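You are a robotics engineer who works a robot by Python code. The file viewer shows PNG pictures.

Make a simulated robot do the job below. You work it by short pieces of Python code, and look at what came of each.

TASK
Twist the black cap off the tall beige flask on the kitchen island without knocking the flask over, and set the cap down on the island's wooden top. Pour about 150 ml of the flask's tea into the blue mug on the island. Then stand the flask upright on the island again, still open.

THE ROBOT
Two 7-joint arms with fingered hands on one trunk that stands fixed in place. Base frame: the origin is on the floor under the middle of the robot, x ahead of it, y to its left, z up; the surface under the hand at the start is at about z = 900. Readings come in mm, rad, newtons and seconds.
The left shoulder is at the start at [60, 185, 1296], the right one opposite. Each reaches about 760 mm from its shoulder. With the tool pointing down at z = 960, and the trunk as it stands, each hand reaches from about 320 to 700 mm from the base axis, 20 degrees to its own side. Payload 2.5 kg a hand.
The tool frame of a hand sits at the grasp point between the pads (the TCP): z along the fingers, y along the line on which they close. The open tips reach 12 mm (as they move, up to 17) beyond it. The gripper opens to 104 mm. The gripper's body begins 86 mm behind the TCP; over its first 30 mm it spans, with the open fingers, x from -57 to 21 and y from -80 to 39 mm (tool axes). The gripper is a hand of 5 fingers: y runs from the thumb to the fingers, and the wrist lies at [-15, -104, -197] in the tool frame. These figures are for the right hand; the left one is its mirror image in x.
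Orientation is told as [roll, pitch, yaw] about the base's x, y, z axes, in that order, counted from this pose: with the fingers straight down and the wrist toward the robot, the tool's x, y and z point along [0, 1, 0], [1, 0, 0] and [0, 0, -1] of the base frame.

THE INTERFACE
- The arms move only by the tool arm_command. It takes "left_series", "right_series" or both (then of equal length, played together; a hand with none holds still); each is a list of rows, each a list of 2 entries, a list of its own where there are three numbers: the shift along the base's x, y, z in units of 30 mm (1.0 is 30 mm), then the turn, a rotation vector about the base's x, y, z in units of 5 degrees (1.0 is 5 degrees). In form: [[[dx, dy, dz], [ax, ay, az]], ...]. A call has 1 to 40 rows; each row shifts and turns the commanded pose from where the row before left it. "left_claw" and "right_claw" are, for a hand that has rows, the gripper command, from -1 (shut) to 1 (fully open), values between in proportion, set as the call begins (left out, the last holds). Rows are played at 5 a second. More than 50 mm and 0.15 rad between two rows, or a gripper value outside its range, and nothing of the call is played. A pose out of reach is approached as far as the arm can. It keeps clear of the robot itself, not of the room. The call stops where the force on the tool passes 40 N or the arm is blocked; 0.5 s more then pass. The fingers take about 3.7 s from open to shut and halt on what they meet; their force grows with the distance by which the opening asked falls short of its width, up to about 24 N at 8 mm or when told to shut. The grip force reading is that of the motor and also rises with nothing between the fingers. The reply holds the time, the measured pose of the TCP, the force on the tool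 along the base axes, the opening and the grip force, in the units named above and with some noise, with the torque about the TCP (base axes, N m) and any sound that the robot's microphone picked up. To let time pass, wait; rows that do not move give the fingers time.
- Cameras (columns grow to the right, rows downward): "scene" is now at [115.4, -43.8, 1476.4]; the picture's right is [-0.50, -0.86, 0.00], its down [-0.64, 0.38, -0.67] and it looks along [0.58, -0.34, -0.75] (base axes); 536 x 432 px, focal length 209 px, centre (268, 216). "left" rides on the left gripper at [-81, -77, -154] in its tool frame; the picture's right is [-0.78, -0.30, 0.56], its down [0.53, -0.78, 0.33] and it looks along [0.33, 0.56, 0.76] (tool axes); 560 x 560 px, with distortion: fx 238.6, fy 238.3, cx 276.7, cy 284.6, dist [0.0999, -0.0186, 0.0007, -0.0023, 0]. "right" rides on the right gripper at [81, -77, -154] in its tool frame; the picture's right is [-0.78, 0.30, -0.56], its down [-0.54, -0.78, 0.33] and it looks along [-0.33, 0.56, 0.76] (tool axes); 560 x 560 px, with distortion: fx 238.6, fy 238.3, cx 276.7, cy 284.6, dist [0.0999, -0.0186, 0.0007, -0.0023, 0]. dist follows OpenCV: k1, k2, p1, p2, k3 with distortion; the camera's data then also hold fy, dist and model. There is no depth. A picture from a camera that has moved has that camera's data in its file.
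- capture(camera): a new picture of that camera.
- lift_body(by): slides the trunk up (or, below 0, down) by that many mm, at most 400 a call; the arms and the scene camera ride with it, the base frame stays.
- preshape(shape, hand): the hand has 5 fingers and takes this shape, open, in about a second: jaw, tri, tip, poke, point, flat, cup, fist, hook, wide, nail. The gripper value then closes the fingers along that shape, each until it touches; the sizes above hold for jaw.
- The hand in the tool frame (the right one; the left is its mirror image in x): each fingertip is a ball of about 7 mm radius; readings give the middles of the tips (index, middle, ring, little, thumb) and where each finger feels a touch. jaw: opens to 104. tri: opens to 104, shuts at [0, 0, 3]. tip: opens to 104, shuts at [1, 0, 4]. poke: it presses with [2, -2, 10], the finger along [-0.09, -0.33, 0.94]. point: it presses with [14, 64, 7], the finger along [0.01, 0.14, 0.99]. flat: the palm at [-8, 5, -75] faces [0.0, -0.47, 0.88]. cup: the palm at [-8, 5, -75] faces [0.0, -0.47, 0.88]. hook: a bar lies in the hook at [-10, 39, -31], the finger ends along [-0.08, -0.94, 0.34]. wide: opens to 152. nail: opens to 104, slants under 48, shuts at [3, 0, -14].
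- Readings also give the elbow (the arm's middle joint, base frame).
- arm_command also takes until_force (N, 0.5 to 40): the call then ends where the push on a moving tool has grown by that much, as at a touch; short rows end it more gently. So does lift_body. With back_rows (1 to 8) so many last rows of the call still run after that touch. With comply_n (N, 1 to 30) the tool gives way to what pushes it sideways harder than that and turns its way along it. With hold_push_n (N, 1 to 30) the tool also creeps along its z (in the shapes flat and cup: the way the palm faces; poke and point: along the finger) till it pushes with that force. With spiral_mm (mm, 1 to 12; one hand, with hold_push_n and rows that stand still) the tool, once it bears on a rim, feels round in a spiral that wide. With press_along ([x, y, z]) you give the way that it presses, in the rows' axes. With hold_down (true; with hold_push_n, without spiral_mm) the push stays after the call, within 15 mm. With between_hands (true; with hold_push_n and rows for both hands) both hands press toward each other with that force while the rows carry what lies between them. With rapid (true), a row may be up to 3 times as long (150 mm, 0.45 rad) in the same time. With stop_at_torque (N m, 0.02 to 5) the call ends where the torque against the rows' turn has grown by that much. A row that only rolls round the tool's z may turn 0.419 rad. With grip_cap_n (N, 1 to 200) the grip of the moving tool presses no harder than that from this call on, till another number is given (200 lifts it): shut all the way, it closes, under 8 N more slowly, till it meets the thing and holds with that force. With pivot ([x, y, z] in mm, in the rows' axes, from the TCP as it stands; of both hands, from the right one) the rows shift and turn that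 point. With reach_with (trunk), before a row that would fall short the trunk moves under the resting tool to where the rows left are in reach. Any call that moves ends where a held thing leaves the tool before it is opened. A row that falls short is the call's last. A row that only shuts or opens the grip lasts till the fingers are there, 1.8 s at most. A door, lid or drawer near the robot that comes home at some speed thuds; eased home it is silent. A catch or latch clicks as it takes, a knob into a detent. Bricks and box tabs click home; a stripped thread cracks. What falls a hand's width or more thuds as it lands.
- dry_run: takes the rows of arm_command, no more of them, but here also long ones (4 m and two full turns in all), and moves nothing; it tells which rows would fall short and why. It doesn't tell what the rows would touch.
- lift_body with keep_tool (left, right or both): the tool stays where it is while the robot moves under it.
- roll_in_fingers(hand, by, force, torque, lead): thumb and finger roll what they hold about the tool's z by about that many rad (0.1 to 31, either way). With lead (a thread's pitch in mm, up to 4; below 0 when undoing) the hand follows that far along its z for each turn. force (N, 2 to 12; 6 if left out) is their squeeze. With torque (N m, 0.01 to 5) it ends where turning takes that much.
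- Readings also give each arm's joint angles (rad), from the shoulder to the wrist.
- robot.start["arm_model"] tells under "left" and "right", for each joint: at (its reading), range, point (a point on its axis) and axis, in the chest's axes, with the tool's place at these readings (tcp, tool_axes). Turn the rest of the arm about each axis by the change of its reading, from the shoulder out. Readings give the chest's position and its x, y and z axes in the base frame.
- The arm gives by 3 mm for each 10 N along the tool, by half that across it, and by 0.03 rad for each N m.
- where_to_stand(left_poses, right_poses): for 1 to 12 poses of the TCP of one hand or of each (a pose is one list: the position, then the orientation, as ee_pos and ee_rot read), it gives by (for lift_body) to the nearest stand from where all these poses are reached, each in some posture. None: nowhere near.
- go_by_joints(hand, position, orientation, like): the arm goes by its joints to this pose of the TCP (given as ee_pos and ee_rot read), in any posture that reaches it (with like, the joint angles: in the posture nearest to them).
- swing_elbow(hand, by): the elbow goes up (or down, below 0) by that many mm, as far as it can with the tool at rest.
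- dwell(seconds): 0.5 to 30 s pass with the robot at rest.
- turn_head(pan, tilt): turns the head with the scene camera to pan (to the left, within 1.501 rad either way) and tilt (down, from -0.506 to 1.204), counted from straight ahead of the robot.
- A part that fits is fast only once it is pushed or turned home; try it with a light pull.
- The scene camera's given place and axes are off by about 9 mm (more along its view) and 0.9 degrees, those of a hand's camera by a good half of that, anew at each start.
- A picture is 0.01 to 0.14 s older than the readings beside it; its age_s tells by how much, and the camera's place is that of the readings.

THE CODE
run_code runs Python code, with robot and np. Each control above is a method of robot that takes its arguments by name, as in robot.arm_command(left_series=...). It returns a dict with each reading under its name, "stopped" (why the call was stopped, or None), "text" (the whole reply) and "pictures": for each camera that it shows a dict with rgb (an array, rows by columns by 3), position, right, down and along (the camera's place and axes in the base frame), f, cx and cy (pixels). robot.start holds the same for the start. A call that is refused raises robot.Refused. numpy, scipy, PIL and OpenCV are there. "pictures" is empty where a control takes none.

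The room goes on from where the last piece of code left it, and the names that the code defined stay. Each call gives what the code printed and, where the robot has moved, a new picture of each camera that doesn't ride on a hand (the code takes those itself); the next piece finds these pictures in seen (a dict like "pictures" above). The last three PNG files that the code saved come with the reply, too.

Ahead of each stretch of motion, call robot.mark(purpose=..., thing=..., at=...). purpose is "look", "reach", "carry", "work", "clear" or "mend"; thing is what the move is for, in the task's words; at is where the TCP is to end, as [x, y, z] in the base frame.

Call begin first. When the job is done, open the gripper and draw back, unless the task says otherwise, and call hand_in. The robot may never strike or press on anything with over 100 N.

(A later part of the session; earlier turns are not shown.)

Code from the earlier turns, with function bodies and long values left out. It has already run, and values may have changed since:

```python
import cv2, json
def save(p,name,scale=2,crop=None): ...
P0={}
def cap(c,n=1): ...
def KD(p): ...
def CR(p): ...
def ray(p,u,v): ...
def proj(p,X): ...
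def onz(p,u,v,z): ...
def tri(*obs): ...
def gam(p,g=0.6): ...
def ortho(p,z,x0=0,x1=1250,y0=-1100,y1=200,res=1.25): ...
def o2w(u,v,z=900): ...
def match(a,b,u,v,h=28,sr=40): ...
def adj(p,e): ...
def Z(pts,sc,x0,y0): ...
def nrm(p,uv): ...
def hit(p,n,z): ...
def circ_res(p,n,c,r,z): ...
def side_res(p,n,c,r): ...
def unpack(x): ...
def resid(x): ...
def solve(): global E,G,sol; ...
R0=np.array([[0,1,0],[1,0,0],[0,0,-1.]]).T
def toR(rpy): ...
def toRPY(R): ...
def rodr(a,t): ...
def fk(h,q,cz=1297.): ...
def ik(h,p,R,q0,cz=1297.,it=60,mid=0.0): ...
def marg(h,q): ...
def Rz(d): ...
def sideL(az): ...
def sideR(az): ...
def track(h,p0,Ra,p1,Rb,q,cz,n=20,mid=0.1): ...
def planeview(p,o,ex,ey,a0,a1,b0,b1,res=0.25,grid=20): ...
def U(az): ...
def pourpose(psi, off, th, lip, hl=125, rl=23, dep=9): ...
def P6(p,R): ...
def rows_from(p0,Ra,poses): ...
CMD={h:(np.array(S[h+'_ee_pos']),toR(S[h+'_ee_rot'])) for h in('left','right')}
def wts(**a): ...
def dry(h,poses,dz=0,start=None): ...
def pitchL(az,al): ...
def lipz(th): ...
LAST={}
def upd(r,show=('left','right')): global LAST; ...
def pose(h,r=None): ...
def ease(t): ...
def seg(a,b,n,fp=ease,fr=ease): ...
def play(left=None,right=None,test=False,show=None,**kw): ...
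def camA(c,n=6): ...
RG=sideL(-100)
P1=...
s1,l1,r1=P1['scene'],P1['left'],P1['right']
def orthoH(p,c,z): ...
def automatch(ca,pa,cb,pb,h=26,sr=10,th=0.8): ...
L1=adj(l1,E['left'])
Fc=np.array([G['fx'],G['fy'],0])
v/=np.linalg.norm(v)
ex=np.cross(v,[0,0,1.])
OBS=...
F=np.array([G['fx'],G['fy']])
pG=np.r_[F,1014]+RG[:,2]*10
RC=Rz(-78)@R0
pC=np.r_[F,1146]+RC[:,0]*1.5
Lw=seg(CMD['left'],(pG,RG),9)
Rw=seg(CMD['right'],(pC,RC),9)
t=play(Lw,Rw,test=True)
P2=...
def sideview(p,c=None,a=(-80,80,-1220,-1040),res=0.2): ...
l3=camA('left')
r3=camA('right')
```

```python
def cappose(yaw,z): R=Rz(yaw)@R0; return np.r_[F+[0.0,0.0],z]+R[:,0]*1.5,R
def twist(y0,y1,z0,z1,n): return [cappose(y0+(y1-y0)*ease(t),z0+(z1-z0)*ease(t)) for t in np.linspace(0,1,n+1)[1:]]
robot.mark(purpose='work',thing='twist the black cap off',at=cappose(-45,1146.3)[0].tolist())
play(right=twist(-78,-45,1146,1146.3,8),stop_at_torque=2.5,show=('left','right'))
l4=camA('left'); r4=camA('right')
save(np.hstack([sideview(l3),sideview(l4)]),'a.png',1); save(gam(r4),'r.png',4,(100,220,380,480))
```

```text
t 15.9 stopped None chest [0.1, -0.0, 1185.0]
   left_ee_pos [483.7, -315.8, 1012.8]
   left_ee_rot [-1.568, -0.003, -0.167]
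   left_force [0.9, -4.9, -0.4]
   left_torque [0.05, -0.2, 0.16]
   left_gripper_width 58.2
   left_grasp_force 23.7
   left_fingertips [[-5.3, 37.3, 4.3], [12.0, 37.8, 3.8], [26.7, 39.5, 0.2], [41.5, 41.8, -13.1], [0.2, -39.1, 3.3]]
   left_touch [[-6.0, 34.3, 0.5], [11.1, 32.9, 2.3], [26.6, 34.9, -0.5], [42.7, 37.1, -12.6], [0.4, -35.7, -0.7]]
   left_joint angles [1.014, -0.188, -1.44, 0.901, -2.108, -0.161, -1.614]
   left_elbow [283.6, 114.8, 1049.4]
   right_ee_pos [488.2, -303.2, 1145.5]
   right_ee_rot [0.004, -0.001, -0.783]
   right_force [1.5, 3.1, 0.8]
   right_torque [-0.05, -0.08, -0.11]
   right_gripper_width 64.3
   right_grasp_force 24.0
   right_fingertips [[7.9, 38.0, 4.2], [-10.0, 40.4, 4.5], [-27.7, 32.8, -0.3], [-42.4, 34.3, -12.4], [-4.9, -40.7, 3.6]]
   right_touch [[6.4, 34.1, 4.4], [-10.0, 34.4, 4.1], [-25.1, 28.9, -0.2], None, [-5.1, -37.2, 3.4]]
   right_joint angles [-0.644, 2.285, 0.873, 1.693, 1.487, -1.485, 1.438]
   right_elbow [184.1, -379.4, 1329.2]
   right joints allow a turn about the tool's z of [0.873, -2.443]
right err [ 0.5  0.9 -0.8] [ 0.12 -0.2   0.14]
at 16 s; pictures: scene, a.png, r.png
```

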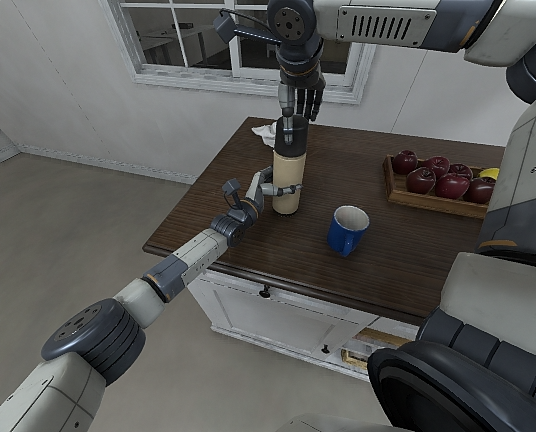

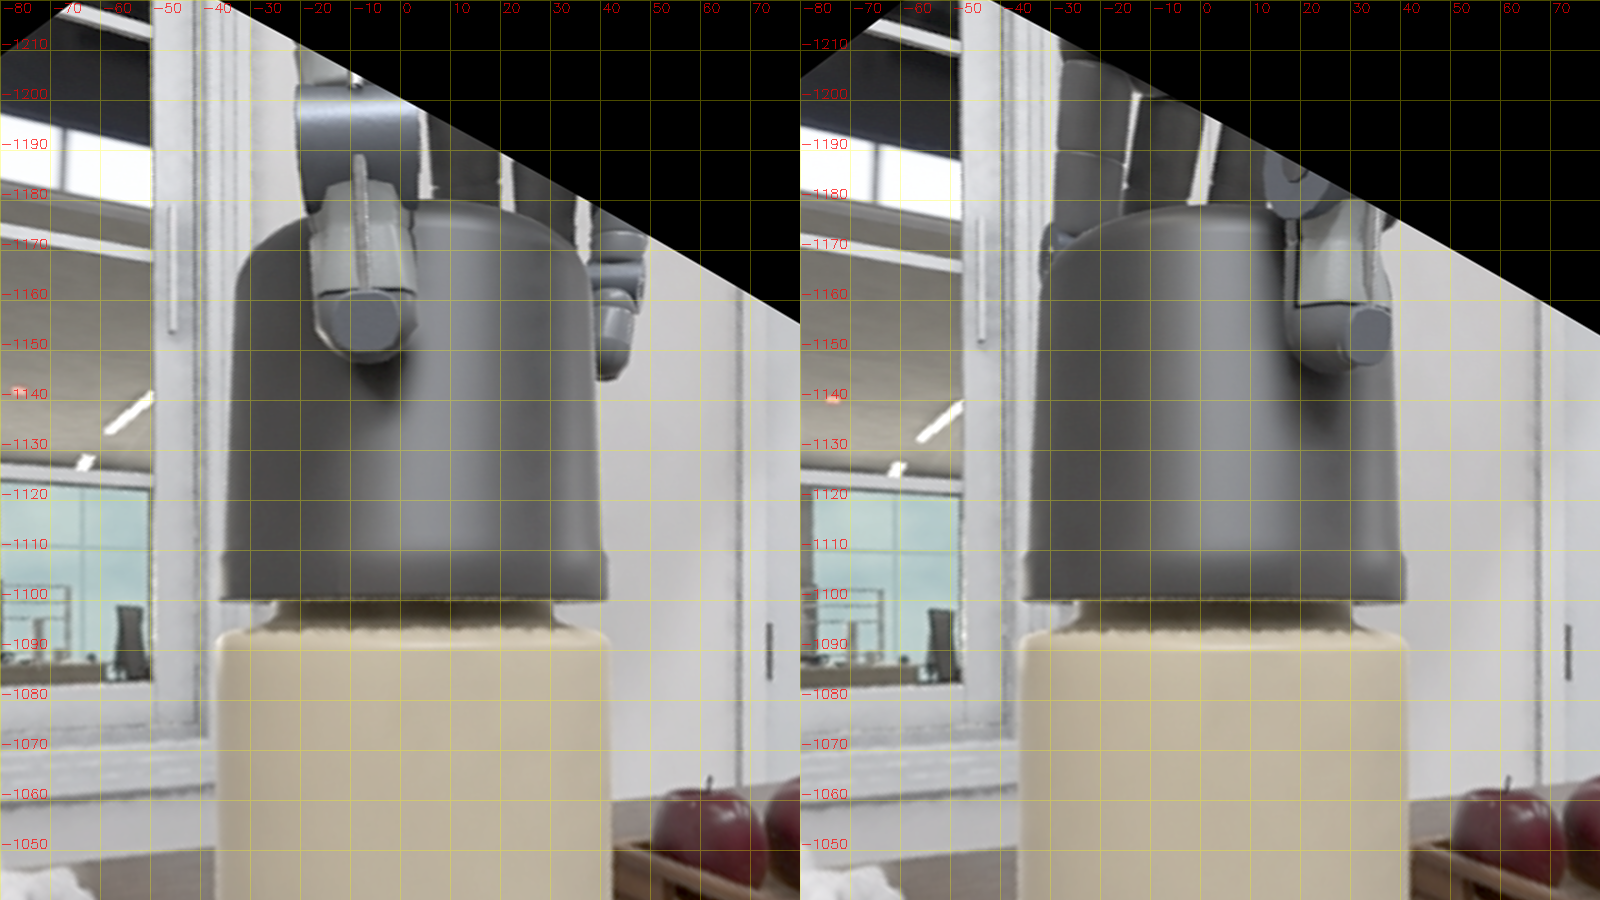

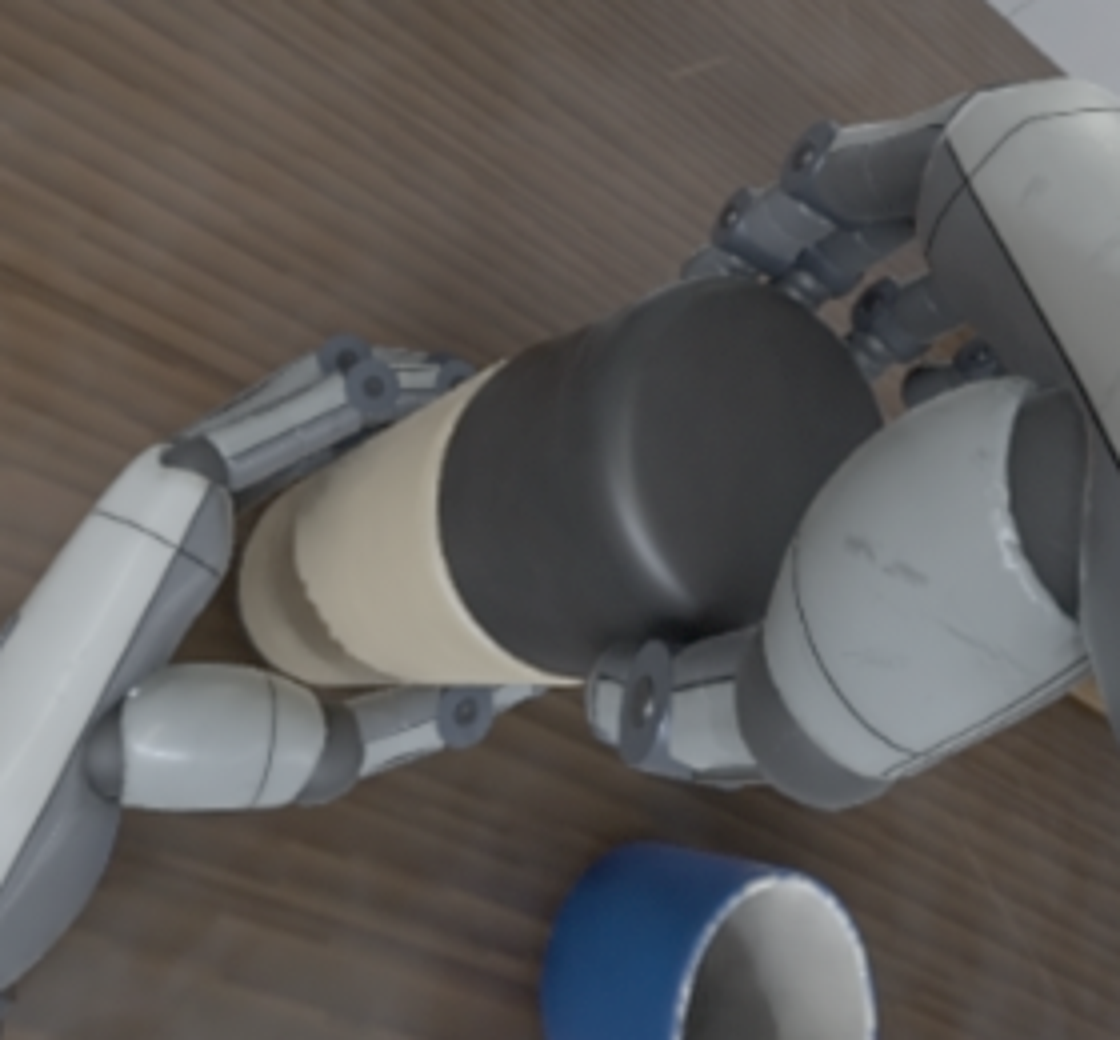

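```python
W=twist(-45,88,1146.3,1148.2,16)
t=play(right=W,test=True); print(t)
if 'fall short' not in t:
    robot.mark(purpose='work',thing='twist the black cap off',at=W[-1][0].tolist())
    play(right=W,stop_at_torque=2.0,show=('left','right'))
    l5=camA('left'); r5raw=cap('right',8); r5=adj(r5raw,E['right'])
    save(np.hstack([sideview(l4),sideview(l5)]),'a.png',1); save(gam(r5),'r.png',2)
```

```text
every row is in reach
right fingertips at the last pose, as now bent (base frame): [[479.0, -266.0, 1143.0], [497.0, -265.0, 1143.0], [515.0, -273.0, 1147.0], [530.0, -271.0, 1159.0], [489.0, -346.0, 1144.0]]
t 19.7 stopped None chest [0.2, -0.6, 1185.5]
   left_ee_pos [484.3, -316.6, 1012.4]
   left_ee_rot [-1.567, -0.005, -0.171]
   left_force [1.0, -3.0, 0.3]
   left_torque [0.07, -0.26, 0.05]
   left_gripper_width 57.6
   left_grasp_force 23.8
   left_fingertips [[-5.3, 37.3, 4.3], [12.0, 37.8, 3.8], [26.7, 39.5, 0.2], [42.4, 41.3, -12.7], [-1.1, -39.0, 3.4]]
   left_touch [[-6.3, 33.7, -0.7], [10.9, 33.2, 3.4], [26.5, 35.0, -1.7], [42.6, 35.9, -13.3], [-1.2, -35.0, 0.0]]
   left_joint angles [1.023, -0.185, -1.457, 0.899, -2.107, -0.169, -1.599]
   left_elbow [281.7, 119.1, 1055.7]
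   right_ee_pos [486.1, -304.8, 1147.9]
   right_ee_rot [-0.002, -0.004, 1.536]
   right_force [-0.6, 1.2, 1.0]
   right_torque [0.04, -0.03, -0.07]
   right_gripper_width 62.9
   right_grasp_force 24.1
   right_fingertips [[6.7, 39.5, 4.1], [-10.3, 38.4, 4.1], [-26.8, 31.8, -0.4], [-42.4, 34.3, -12.4], [1.7, -41.2, 2.8]]
   right_touch [[4.7, 34.5, 4.3], [-10.8, 35.4, 3.9], [-25.2, 27.9, 0.0], None, [1.3, -36.1, 3.9]]
   right_joint angles [-1.107, 2.391, 1.223, 0.641, 2.463, -1.834, -1.497]
   right_elbow [247.8, -356.0, 1274.6]
   right joints allow a turn about the tool's z of [3.142, 0.0]
right err [ 1.   0.3 -0.3] [ 0.23 -0.12  0.01]
at 20 s; pictures: scene, a.png, r.png
```

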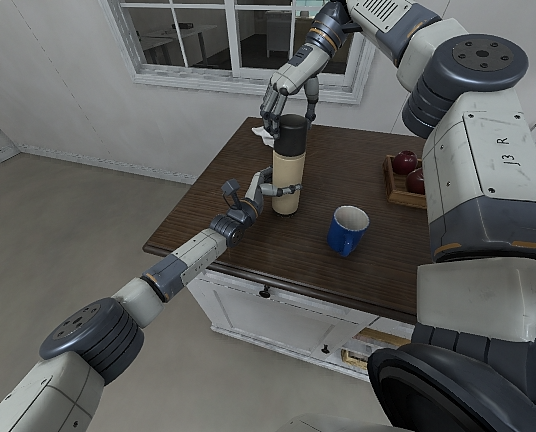

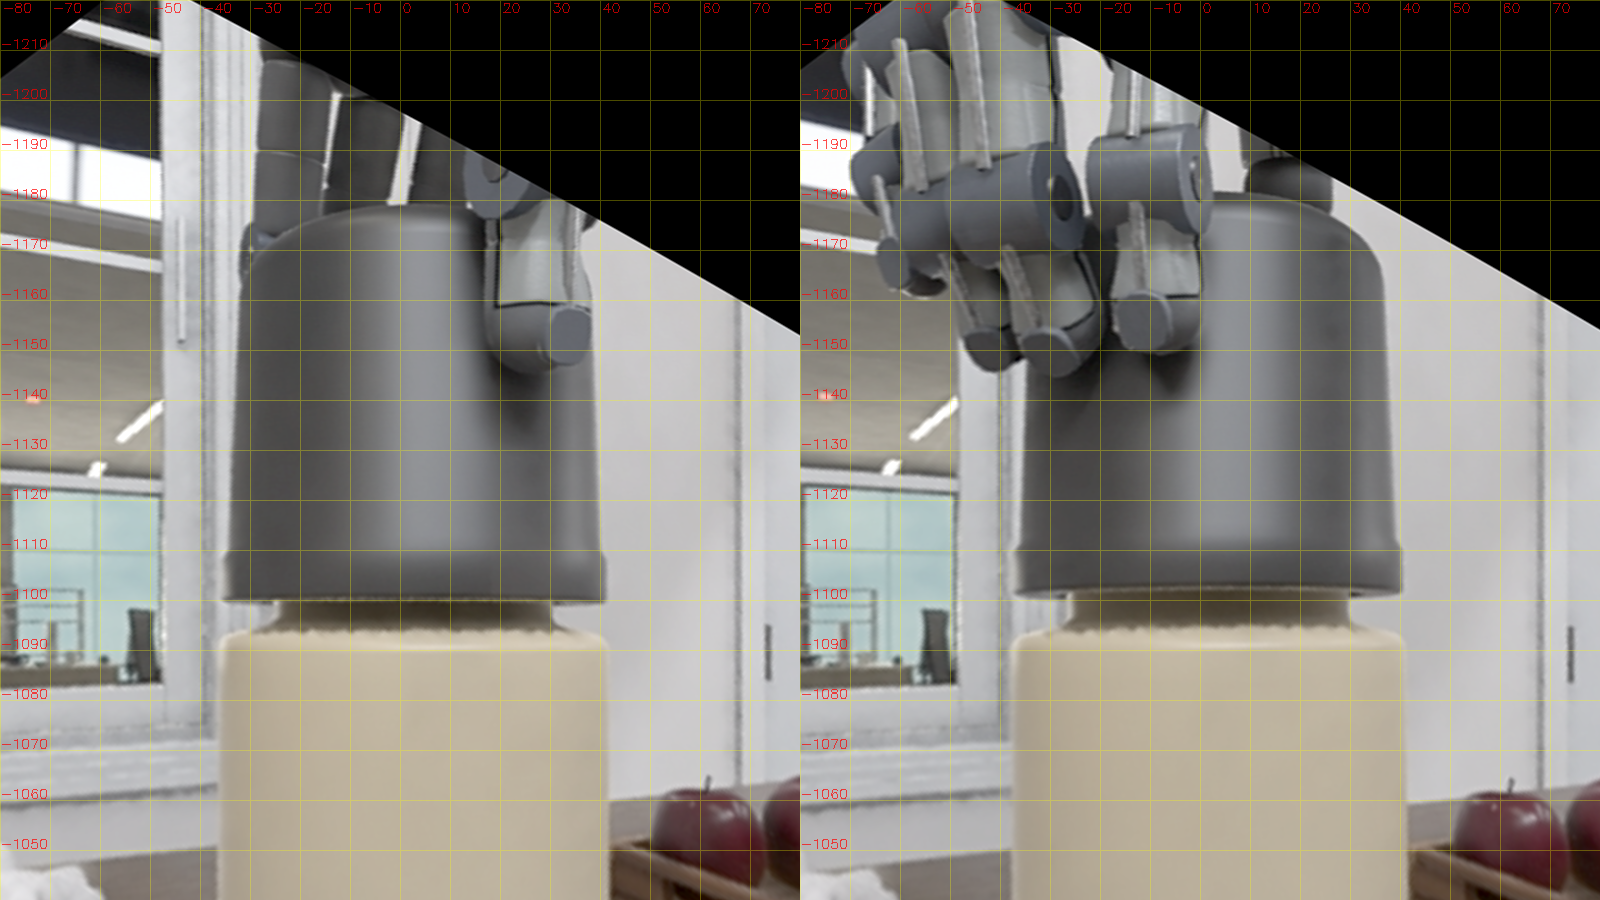

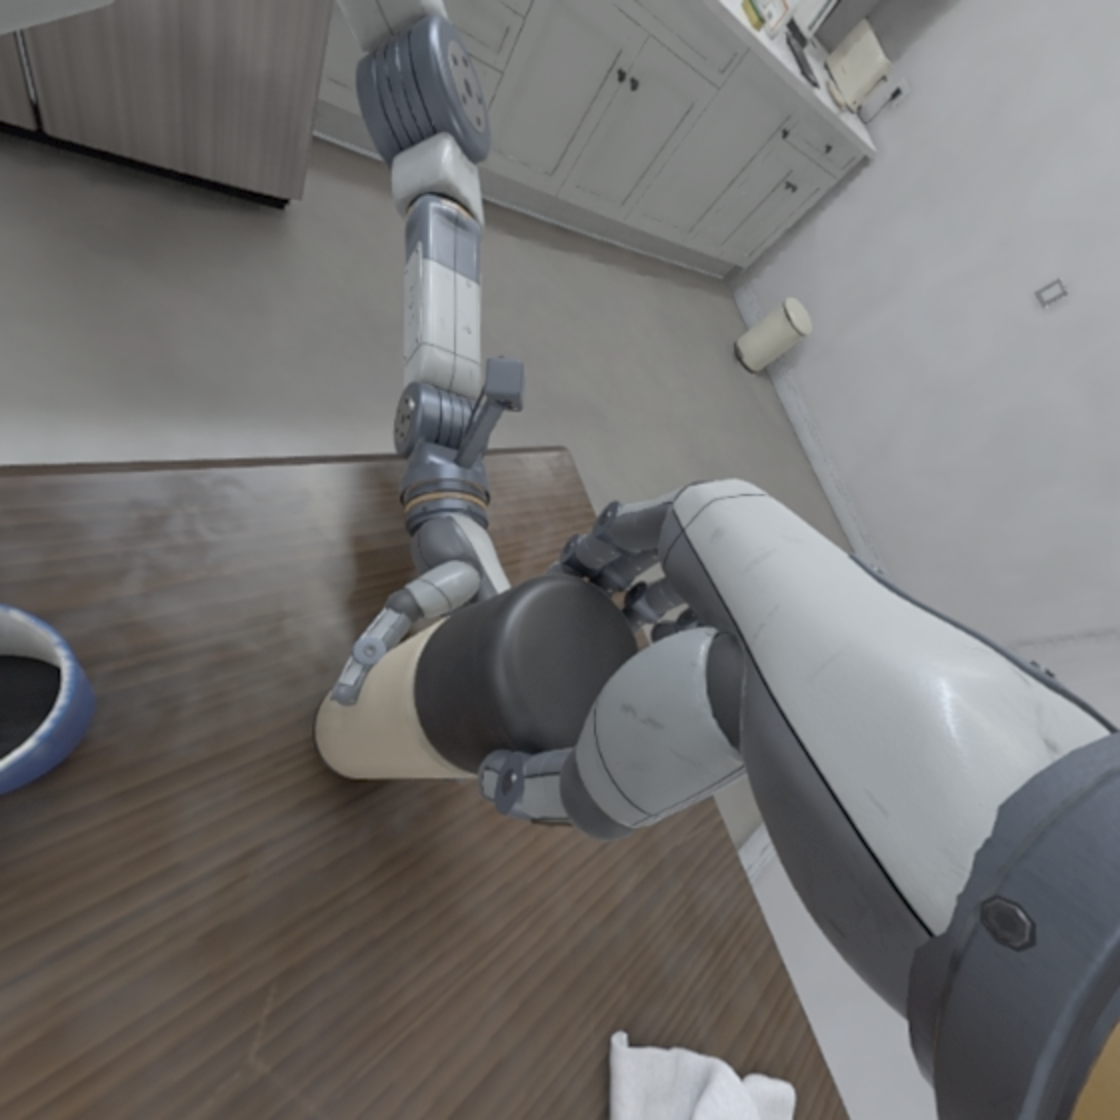

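```python
F=np.array([486.3,-305.8])
robot.mark(purpose='reach',thing='the black cap, for the next twist',at=cappose(-84,1147)[0].tolist())
W=[CMD['right']]*2+twist(88,-84,1148.2,1147,14)
t=play(right=W,test=True); print(t)
if 'fall short' not in t:
    r_=play(right=W,right_claw=0.68)
    if not r_['stopped']:
        r_=play(right=[CMD['right']]*3,right_claw=-1)
        W=twist(-84,75,1147,1149.6,16)
        t=play(right=W,test=True); print(t)
        if 'fall short' not in t and r_['right_grasp_force']>18:
            robot.mark(purpose='work',thing='twist the black cap off',at=W[-1][0].tolist())
            play(right=W,stop_at_torque=1.5,show=('left','right'))
l6=camA('left')
save(np.hstack([sideview(l5),sideview(l6)]),'a.png',1)
```

```text
every row is in reach
right fingertips at the last pose, as now bent (base frame): [[498.0, -344.0, 1142.0], [482.0, -345.0, 1142.0], [465.0, -340.0, 1146.0], [449.0, -345.0, 1158.0], [485.0, -265.0, 1143.0]]
t 24.0 stopped None chest [0.1, -0.6, 1185.5]
   right_ee_pos [487.9, -306.5, 1145.2]
   right_ee_rot [0.001, 0.002, -1.471]
   right_force [-0.4, -0.4, 0.4]
   right_torque [0.01, 0.0, 0.03]
   right_gripper_width 88.2
   right_grasp_force 0.1
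   right_fingertips [[6.3, 49.7, 4.6], [-11.4, 50.9, 4.2], [-27.9, 51.5, 0.2], [-43.5, 51.3, -16.0], [0.2, -50.9, 2.8]]
   right_joint angles [-0.752, 2.559, 0.817, 1.395, 1.663, -1.766, 1.957]
   right_elbow [228.2, -321.9, 1347.2]
   right joints allow a turn about the tool's z of [0.175, -3.142]
right err [ 0.1 -0.9 -1.8] [ 0.12 -0.05 -0.28]
t 25.9 stopped None chest [0.1, -0.5, 1185.5]
   right_ee_pos [487.8, -306.0, 1145.0]
   right_ee_rot [-0.001, 0.004, -1.467]
   right_force [-2.1, 1.0, 0.7]
   right_mean force [-0.28, 0.3, -0.01]
   right_torque [0.05, 0.03, -0.03]
   right_gripper_width 69.4
   right_grasp_force 24.1
   right_fingertips [[7.1, 37.1, 4.5], [-12.0, 35.7, 4.8], [-26.5, 31.0, -0.3], [-41.7, 32.6, -11.8], [0.0, -44.3, 3.7]]
   right_touch [[5.4, 33.0, 3.5], [-9.9, 31.8, 4.4], None, None, [1.1, -40.3, 2.5]]
   right_joint angles [-0.752, 2.559, 0.817, 1.396, 1.665, -1.766, 1.955]
   right_elbow [228.2, -321.9, 1347.2]
   right joints allow a turn about the tool's z of [0.175, -3.142]
right err [ 0.  -0.4 -2. ] [ 0.22  0.08 -0.05]
every row is in reach
right fingertips at the last pose, as now bent (base frame): [[488.0, -268.0, 1145.0], [505.0, -273.0, 1145.0], [520.0, -282.0, 1149.0], [535.0, -284.0, 1161.0], [474.0, -348.0, 1145.0]]
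t 29.4 stopped None chest [0.5, -0.8, 1185.6]
   left_ee_pos [483.2, -316.0, 1012.2]
   left_ee_rot [-1.568, -0.006, -0.173]
   left_force [-0.7, -4.3, 0.5]
   left_torque [0.11, -0.19, 0.1]
   left_gripper_width 57.4
   left_grasp_force 24.5
   left_fingertips [[-5.3, 37.3, 4.3], [11.0, 36.4, 4.1], [26.7, 39.1, 0.4], [42.1, 40.7, -13.2], [-0.1, -39.2, 3.3]]
   left_touch [[-6.4, 34.3, 0.0], [10.9, 33.1, 2.8], [26.5, 34.5, -1.6], [41.4, 36.5, -11.8], [0.0, -35.4, -1.2]]
   left_joint angles [1.019, -0.187, -1.45, 0.901, -2.107, -0.164, -1.606]
   left_elbow [282.4, 114.9, 1050.5]
   right_ee_pos [487.6, -306.6, 1147.0]
   right_ee_rot [-0.004, -0.012, 1.307]
   right_force [1.4, 2.7, -4.1]
   right_torque [0.21, -0.02, -0.08]
   right_gripper_width 69.0
   right_grasp_force 23.9
   right_fingertips [[7.1, 37.1, 4.5], [-11.1, 36.3, 4.1], [-26.5, 31.0, -0.3], [-41.7, 32.6, -11.8], [0.0, -44.3, 3.7]]
   right_touch [[6.5, 34.1, 4.3], [-10.3, 32.1, 4.0], None, None, [1.1, -38.4, 1.9]]
   right_joint angles [-1.028, 2.257, 1.187, 0.881, 2.44, -1.63, -1.248]
   right_elbow [220.9, -380.4, 1275.6]
   right joints allow a turn about the tool's z of [2.967, -0.349]
right err [ 2.7 -1.2 -2.6] [ 0.6  -0.4  -0.12]
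at 29 s; pictures: scene, a.png
```

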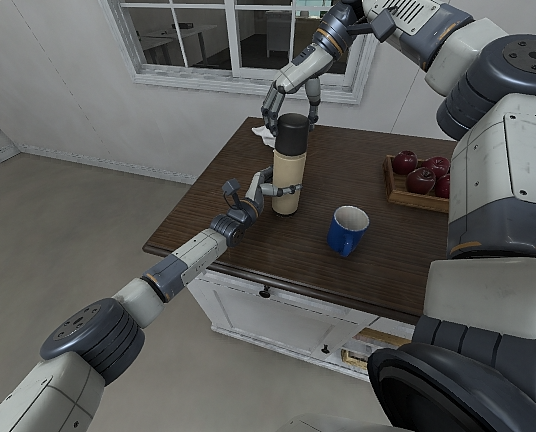

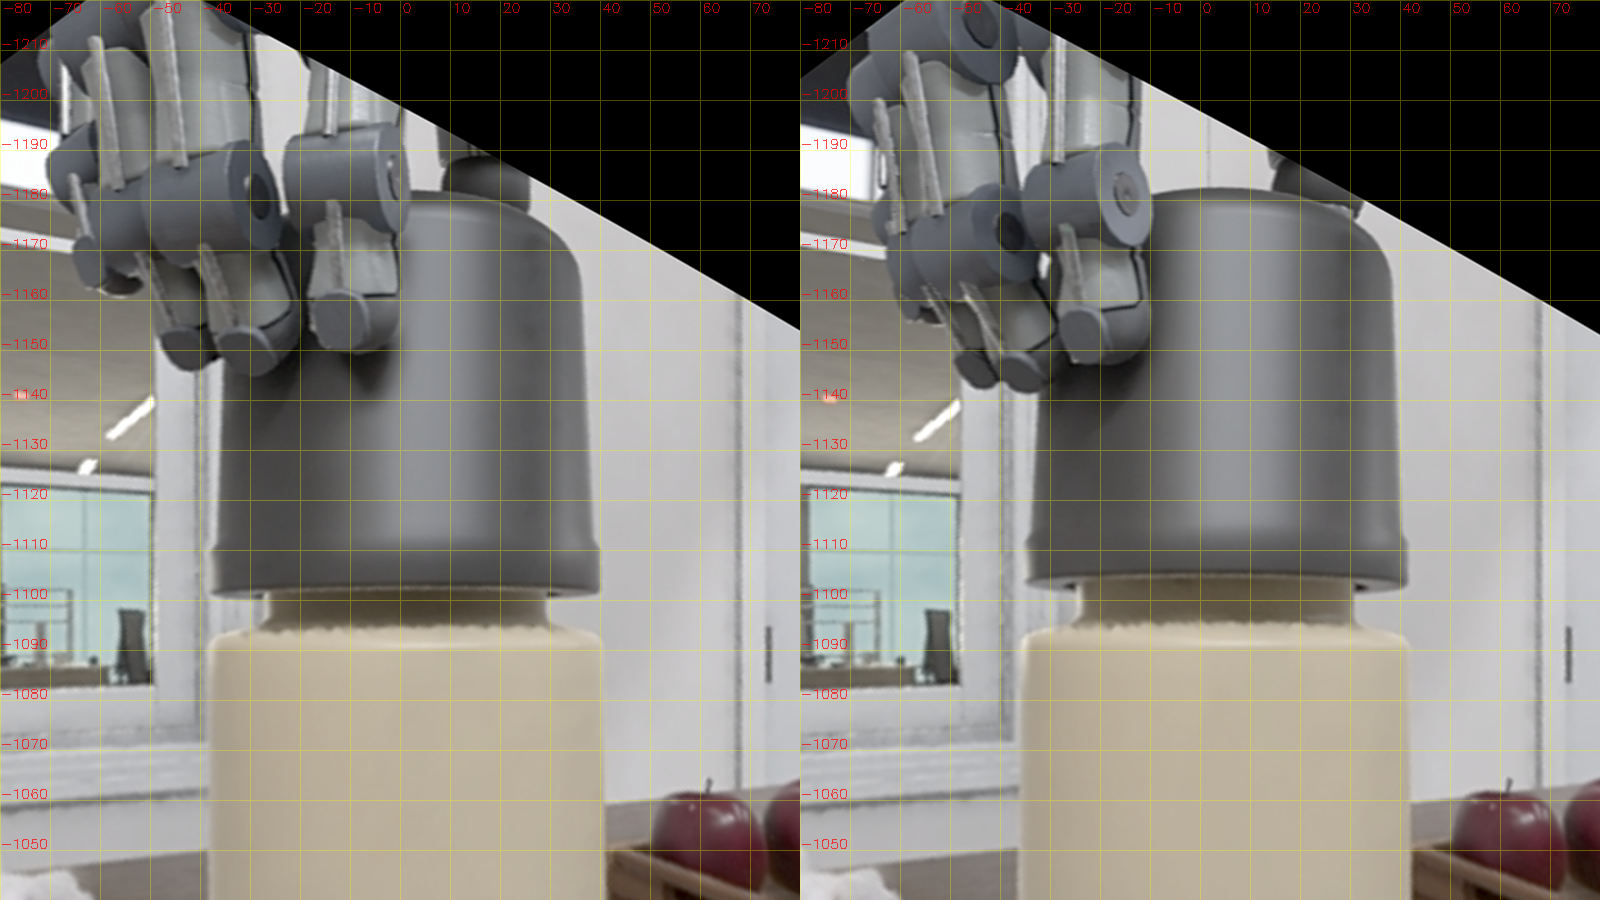

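```python
Fold=F.copy(); F=np.array([486.3,-303.5])
robot.mark(purpose='reach',thing='the black cap, for the next twist',at=cappose(-84,1148)[0].tolist())
W=twist(75,-84,1149.6,1148,14)
W=[CMD['right']]*2+[(p+np.r_[Fold-F,0]*(1-(i+1)/14),R) for i,(p,R) in enumerate(W)]
t=play(right=W,test=True); print(t)
if 'fall short' not in t:
    r_=play(right=W,right_claw=0.68,show=('left',))
    if not r_['stopped']:
        r_=play(right=[CMD['right']]*3,right_claw=-1)
        W=twist(-84,30,1148,1150,13)
        t=play(right=W,test=True); print(t)
        if 'fall short' not in t and r_['right_grasp_force']>18:
            robot.mark(purpose='work',thing='twist the black cap off',at=W[-1][0].tolist())
            play(right=W,stop_at_torque=1.5,show=('left','right'))
l7=camA('left')
save(np.hstack([sideview(l6),sideview(l7)]),'a.png',1)
```

```text
every row is in reach
right fingertips at the last pose, as now bent (base frame): [[499.0, -339.0, 1143.0], [481.0, -341.0, 1143.0], [465.0, -337.0, 1147.0], [450.0, -340.0, 1159.0], [484.0, -259.0, 1143.0]]
t 34.1 stopped None chest [0.3, -0.5, 1185.4]
   left_ee_pos [485.1, -313.6, 1013.9]
   left_ee_rot [-1.569, -0.004, -0.172]
   left_force [0.7, 0.4, -0.8]
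   left_torque [-0.03, -0.2, 0.0]
   left_gripper_width 57.7
   left_grasp_force 24.2
   left_fingertips [[-5.3, 37.3, 4.3], [11.5, 38.3, 4.1], [26.7, 39.1, 0.4], [42.1, 40.7, -13.2], [-0.4, -38.5, 2.4]]
   left_touch [[-5.6, 34.1, 0.5], [10.2, 33.2, 3.0], [26.7, 33.9, -0.8], [41.0, 36.2, -13.2], [-0.4, -35.2, -0.2]]
   left_joint angles [1.023, -0.178, -1.459, 0.904, -2.105, -0.173, -1.595]
   left_elbow [284.8, 118.5, 1051.8]
right err [ 0.2 -0.2 -2.1] [-0.11 -0.07  0.  ]
t 36.0 stopped None chest [0.3, -0.5, 1185.4]
   right_ee_pos [488.1, -303.1, 1145.9]
   right_ee_rot [0.003, -0.001, -1.464]
   right_force [-1.2, 1.3, 0.1]
   right_mean force [0.0, 0.29, 0.23]
   right_torque [0.02, 0.01, -0.02]
   right_gripper_width 64.6
   right_grasp_force 23.9
   right_fingertips [[6.5, 39.2, 4.5], [-11.0, 38.9, 3.8], [-28.3, 33.3, 0.3], [-43.7, 34.0, -11.9], [-0.4, -41.0, 3.0]]
   right_touch [[4.7, 35.6, 3.7], [-10.6, 34.1, 4.1], [-23.7, 28.0, -0.3], None, [-0.6, -36.5, 3.3]]
   right_joint angles [-0.761, 2.562, 0.834, 1.389, 1.656, -1.775, 1.957]
   right_elbow [232.0, -321.6, 1347.9]
   right joints allow a turn about the tool's z of [0.175, -3.142]
right err [ 0.3  0.2 -2.1] [-0.04 -0.18  0.12]
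every row is in reach
right fingertips at the last pose, as now bent (base frame): [[517.0, -277.0, 1145.0], [525.0, -292.0, 1145.0], [529.0, -310.0, 1149.0], [537.0, -322.0, 1161.0], [451.0, -323.0, 1146.0]]
t 39.0 stopped None chest [0.3, -0.5, 1185.8]
   left_ee_pos [484.9, -315.1, 1012.6]
   left_ee_rot [-1.567, -0.007, -0.174]
   left_force [0.5, -2.0, -0.9]
   left_torque [-0.02, -0.19, 0.02]
   left_gripper_width 57.7
   left_grasp_force 23.6
   left_fingertips [[-5.3, 37.3, 4.3], [11.4, 36.4, 4.1], [26.7, 39.1, 0.4], [42.1, 40.7, -13.2], [-0.4, -38.5, 2.4]]
   left_touch [[-6.7, 33.8, 0.4], [11.1, 33.4, 3.0], [27.1, 34.5, -1.5], [43.2, 35.4, -13.1], [-1.7, -35.0, -0.4]]
   left_joint angles [1.023, -0.182, -1.459, 0.901, -2.105, -0.171, -1.595]
   left_elbow [284.8, 118.5, 1051.8]
   right_ee_pos [486.8, -301.5, 1147.0]
   right_ee_rot [-0.001, -0.003, 0.528]
   right_force [0.7, 1.7, 0.0]
   right_torque [0.04, -0.03, -0.01]
   right_gripper_width 63.3
   right_grasp_force 24.1
   right_fingertips [[6.5, 39.2, 4.5], [-11.0, 38.9, 3.8], [-27.8, 31.8, -0.3], [-43.7, 34.0, -11.9], [-0.4, -41.0, 3.0]]
   right_touch [[5.1, 34.6, 4.9], [-10.0, 35.3, 3.9], [-25.2, 27.8, 0.5], None, [-1.7, -36.4, 2.8]]
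   right_joint angles [-0.763, 2.014, 1.045, 1.47, 2.023, -1.192, -0.248]
   right_elbow [156.5, -420.9, 1278.4]
   right joints allow a turn about the tool's z of [2.094, -1.047]
right err [ 1.2  0.7 -3. ] [ 0.04 -0.18  0.25]
at 39 s; pictures: scene, a.png
```

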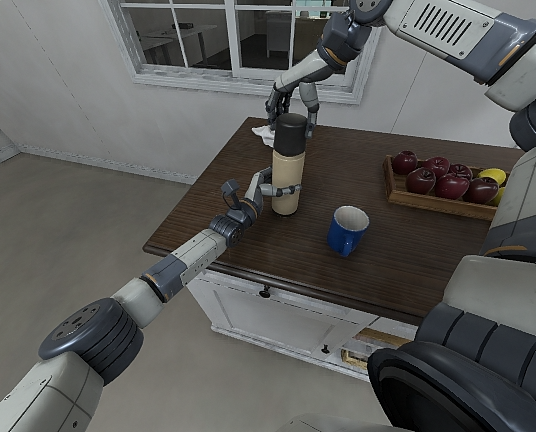

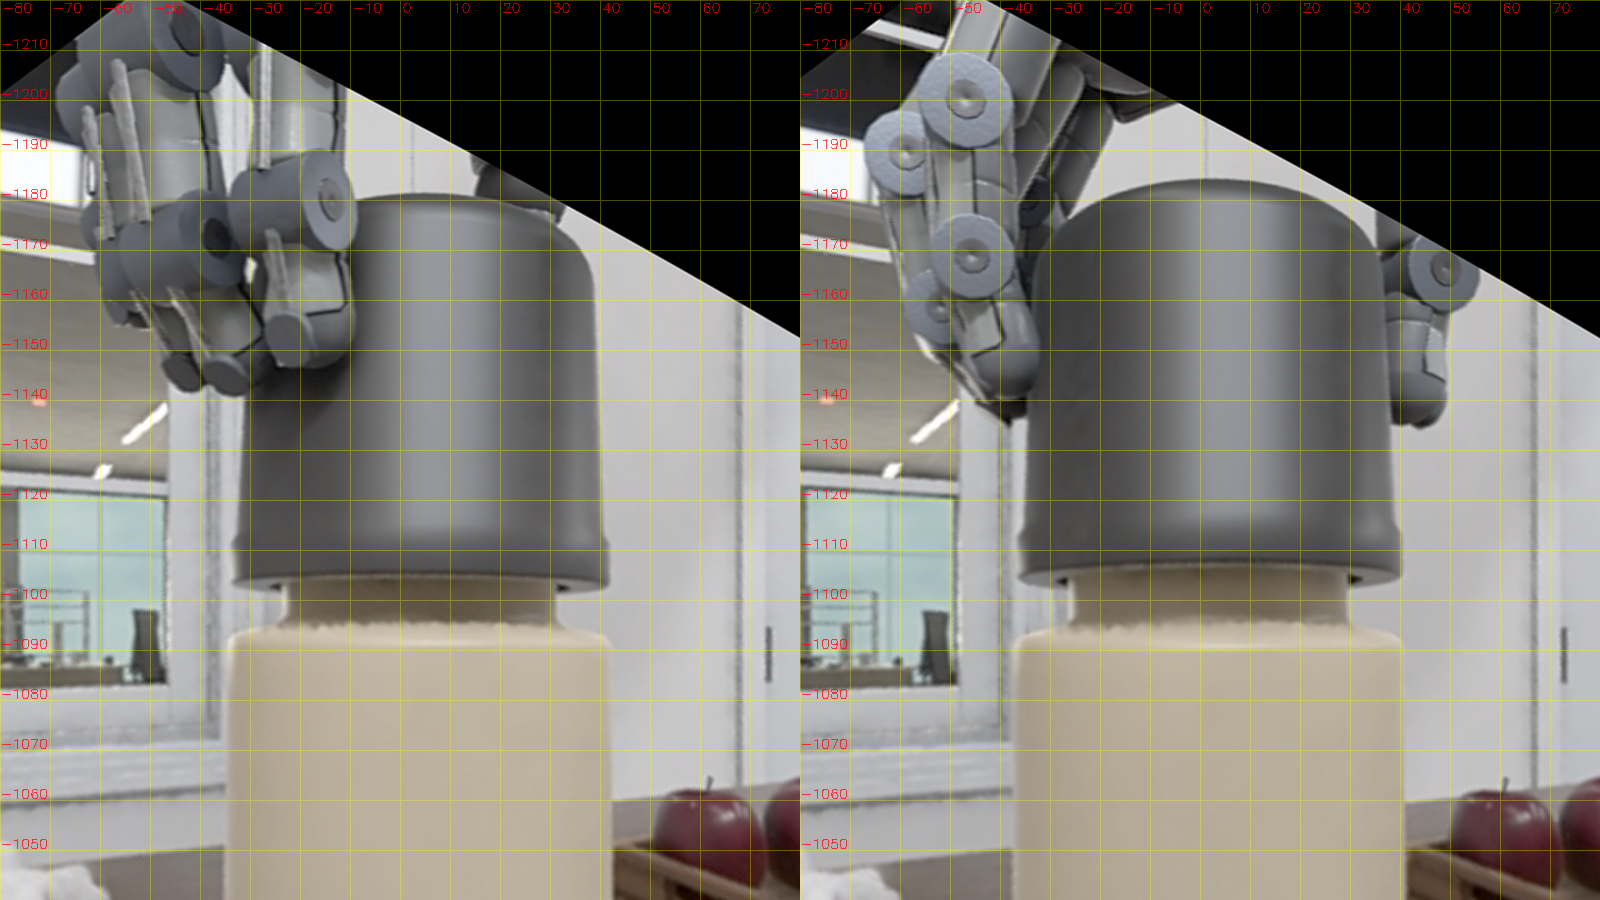

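```python
W=[cappose(30+1.5*i,1150+z) for i,z in enumerate([1,2.2,3.5,5,7,9.5,12],1)]
robot.mark(purpose='work',thing='lift the black cap off',at=W[-1][0].tolist())
play(right=W,until_force=4,show=('left','right'))
l8=camA('left')
save(np.hstack([sideview(l7),sideview(l8)]),'a.png',1)
```

```text
t 40.7 stopped None chest [0.3, -0.6, 1185.8]
   left_ee_pos [484.8, -315.0, 1012.6]
   left_ee_rot [-1.571, -0.006, -0.172]
   left_force [-0.7, -0.7, 0.4]
   left_torque [-0.01, -0.17, 0.05]
   left_gripper_width 57.7
   left_grasp_force 23.9
   left_fingertips [[-5.3, 37.3, 4.3], [11.4, 36.4, 4.1], [26.7, 39.1, 0.4], [42.1, 40.7, -13.2], [-0.4, -38.5, 2.4]]
   left_touch [[-6.0, 33.3, 0.5], [11.8, 32.4, 2.8], [27.7, 33.8, -0.6], [42.6, 36.0, -12.1], [-1.4, -35.2, -0.5]]
   left_joint angles [1.023, -0.182, -1.459, 0.902, -2.105, -0.171, -1.597]
   left_elbow [284.8, 118.5, 1051.8]
   right_ee_pos [486.2, -303.3, 1160.4]
   right_ee_rot [0.0, -0.004, 0.703]
   right_force [1.5, 1.7, -0.6]
   right_torque [0.03, -0.03, -0.02]
   right_gripper_width 63.3
   right_grasp_force 24.0
   right_fingertips [[6.5, 39.2, 4.5], [-11.0, 38.9, 3.8], [-27.8, 31.8, -0.3], [-43.7, 34.0, -11.9], [-0.4, -41.0, 3.0]]
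   right_touch [[4.8, 35.7, 4.0], [-10.0, 34.5, 3.4], [-25.2, 27.7, -0.3], None, [-0.3, -37.1, 2.4]]
   right_joint angles [-0.805, 2.058, 1.093, 1.34, 2.155, -1.279, -0.492]
   right_elbow [169.7, -414.0, 1280.3]
   right joints allow a turn about the tool's z of [2.269, -0.873]
right err [ 0.9 -0.9 -1.6] [ 0.15 -0.17 -0.22]
at 41 s; pictures: scene, a.png
```

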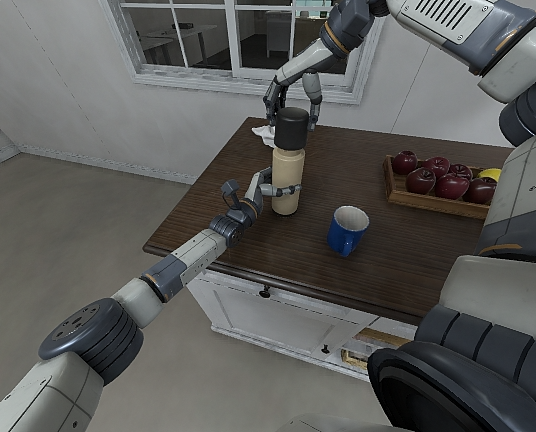

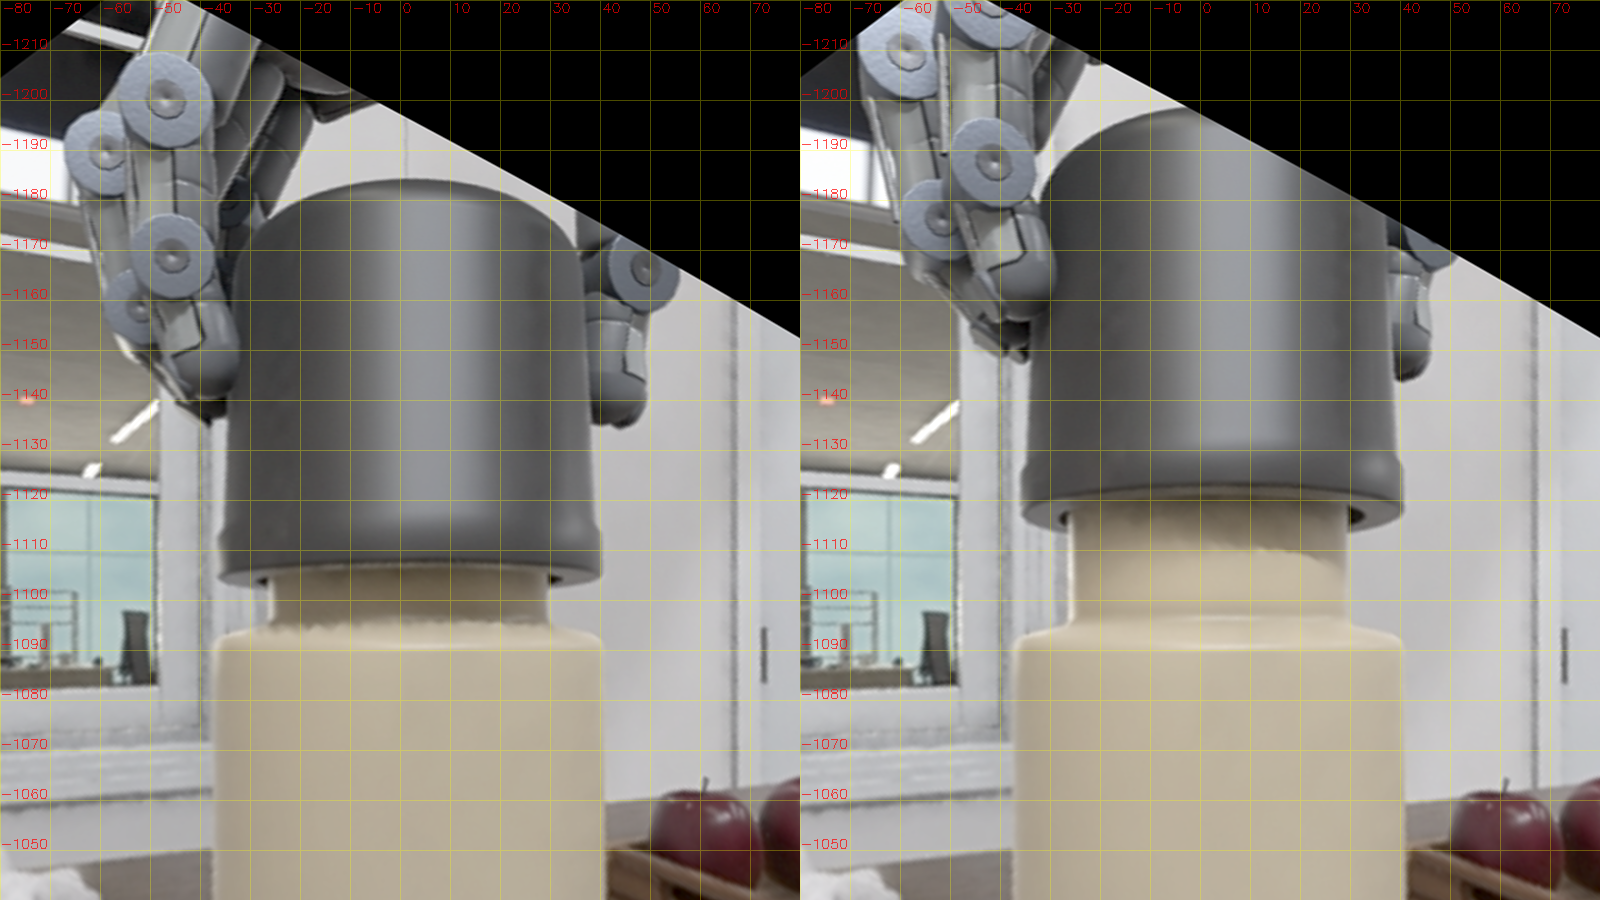

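```python
from scipy.interpolate import PchipInterpolator
pc0,Rc0=CMD['right']; CAPXY=np.array([485,-505.])
kt=[0,6,9,13,20]
kp=np.array([pc0,pc0+[0,0,52],[pc0[0],pc0[1]-50,1226],[CAPXY[0],-465,1160],[*CAPXY,958]])
f=PchipInterpolator([-1]+kt+[21],np.r_[kp[:1],kp,kp[-1:]])
W=[(f(i),Rc0) for i in range(1,21)]
print(np.array([w[0] for w in W]).round())
t=play(right=W,test=True); print(t)
if 'fall short' not in t:
    robot.mark(purpose='carry',thing='the black cap, onto the wooden top',at=[*CAPXY,944])
    r_=play(right=W)
    P9={c:cap(c,6) for c in('scene','left','right')}
    save(sideview(adj(P9['left'],E['left'])),'a.png',1); save(gam(P9['right']),'r.png',2)
    if not r_['stopped']:
        play(right=[(np.r_[CAPXY,958-2.5*i],Rc0) for i in range(1,10)],until_force=2.5)
```

```text
[[ 485. -302. 1165.]
 [ 485. -302. 1173.]
 [ 485. -302. 1184.]
 [ 485. -302. 1196.]
 [ 485. -302. 1206.]
 [ 485. -302. 1214.]
 [ 485. -311. 1219.]
 [ 485. -330. 1224.]
 [ 485. -352. 1226.]
 [ 485. -380. 1220.]
 [ 485. -414. 1203.]
 [ 485. -446. 1182.]
 [ 485. -465. 1160.]
 [ 485. -475. 1134.]
 [ 485. -483. 1099.]
 [ 485. -491. 1060.]
 [ 485. -497. 1022.]
 [ 485. -501.  990.]
 [ 485. -504.  967.]
 [ 485. -505.  958.]]
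right hand would fall short: row 13, 18, 19 (row 13: the arm is stretched; short by 7.0 mm and 0.0 rad; no clear posture reaches the last pose from here; it does with the tool turned by [-0.192, -0.175, 0.0] rad about the base axes; with reach_with the robot looks for a place from which the rows are in reach)
right fingertips at the last pose, as now bent (base frame): [[511.0, -475.0, 953.0], [523.0, -488.0, 953.0], [528.0, -505.0, 957.0], [539.0, -515.0, 969.0], [455.0, -531.0, 954.0]]
at 41 s; pictures: scene
```

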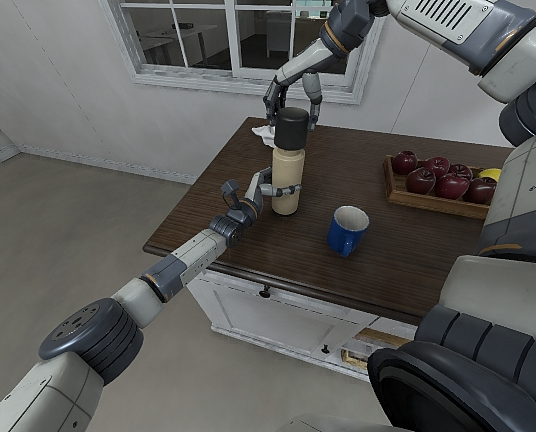

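```python
CAPXY=np.array([462,-500.]); Rc1=Rz(8)@R0
kp=np.array([pc0,pc0+[0,0,52],[pc0[0]-5,pc0[1]-50,1224],[CAPXY[0]+5,-462,1160],[*CAPXY,958]])
f=PchipInterpolator([-1]+kt+[21],np.r_[kp[:1],kp,kp[-1:]])
W=[(f(i),Rz(40.5+(8-40.5)*ease(np.clip((i-4)/10,0,1)))@R0) for i in range(1,21)]
t=play(right=W+[(np.r_[CAPXY,938],Rc1)],test=True); print(t)
if 'fall short' not in t:
    robot.mark(purpose='carry',thing='the black cap, onto the wooden top',at=[*CAPXY,944])
    r_=play(right=W)
    P9={c:cap(c,8) for c in('scene','left','right')}; S9=LAST
    save(sideview(adj(P9['left'],E['left'])),'a.png',1); save(gam(P9['right']),'r.png',2)
    if not r_['stopped']:
        play(right=[(np.r_[CAPXY,958-2.5*i],Rc1) for i in range(1,10)],until_force=2.5)
```

```text
every row is in reach
right fingertips at the last pose, as now bent (base frame): [[500.0, -488.0, 933.0], [503.0, -505.0, 933.0], [498.0, -523.0, 937.0], [502.0, -537.0, 949.0], [422.0, -505.0, 934.0]]
t 45.2 stopped None chest [0.2, -0.5, 1185.3]
   right_ee_pos [462.2, -499.3, 957.4]
   right_ee_rot [-0.001, 0.0, 0.142]
   right_force [0.2, -0.7, -0.7]
   right_torque [0.04, 0.01, 0.01]
   right_gripper_width 63.8
   right_grasp_force 24.0
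   right_fingertips [[6.3, 37.8, 4.3], [-11.0, 38.9, 3.8], [-27.8, 31.6, -0.2], [-43.7, 34.0, -11.9], [-0.3, -42.2, 3.3]]
   right_touch [[5.2, 34.1, 4.4], [-9.5, 33.7, 4.0], [-23.9, 26.3, 0.0], None, [-1.5, -36.6, 3.5]]
   right_joint angles [-0.908, 1.765, 0.609, 1.22, 2.133, -0.745, -0.567]
   right_elbow [118.6, -447.5, 1210.9]
   right joints allow a turn about the tool's z of [2.094, -0.349]
right err [ 0.2  0.7 -0.6] [-0.06 -0.01  0.14]
t 47.2 stopped stopped in row 8 (right hand): the force on the tool changed by as much as was asked; the commanded pose now lies on the row's line, as far along as the tool got chest [0.1, -0.5, 1185.7]
   right_ee_pos [463.8, -498.7, 944.2]
   right_ee_rot [-0.001, 0.0, 0.142]
   right_force [0.0, -0.3, 0.4]
   right_torque [-0.05, -0.03, 0.03]
   right_gripper_width 63.7
   right_grasp_force 23.8
   right_fingertips [[6.3, 37.8, 4.3], [-11.0, 38.9, 3.8], [-27.8, 31.6, -0.2], [-43.7, 34.0, -11.9], [-0.3, -42.2, 3.3]]
   right_touch [[5.0, 34.6, 4.1], [-10.2, 33.5, 4.7], [-23.5, 27.9, -0.1], None, [-1.3, -37.1, 3.2]]
   right_joint angles [-0.92, 1.794, 0.543, 1.204, 2.224, -0.689, -0.621]
   right_elbow [126.0, -446.7, 1216.8]
   right joints allow a turn about the tool's z of [0.175, -0.349]
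   stopped in row 8 (right hand) the force on the tool changed by as much as was asked; the commanded pose now lies on the row's line, as far along as the tool got
right err [1.8 1.3 8.7] [-0.06 -0.01  0.14]
at 47 s; pictures: scene, a.png, r.png
```

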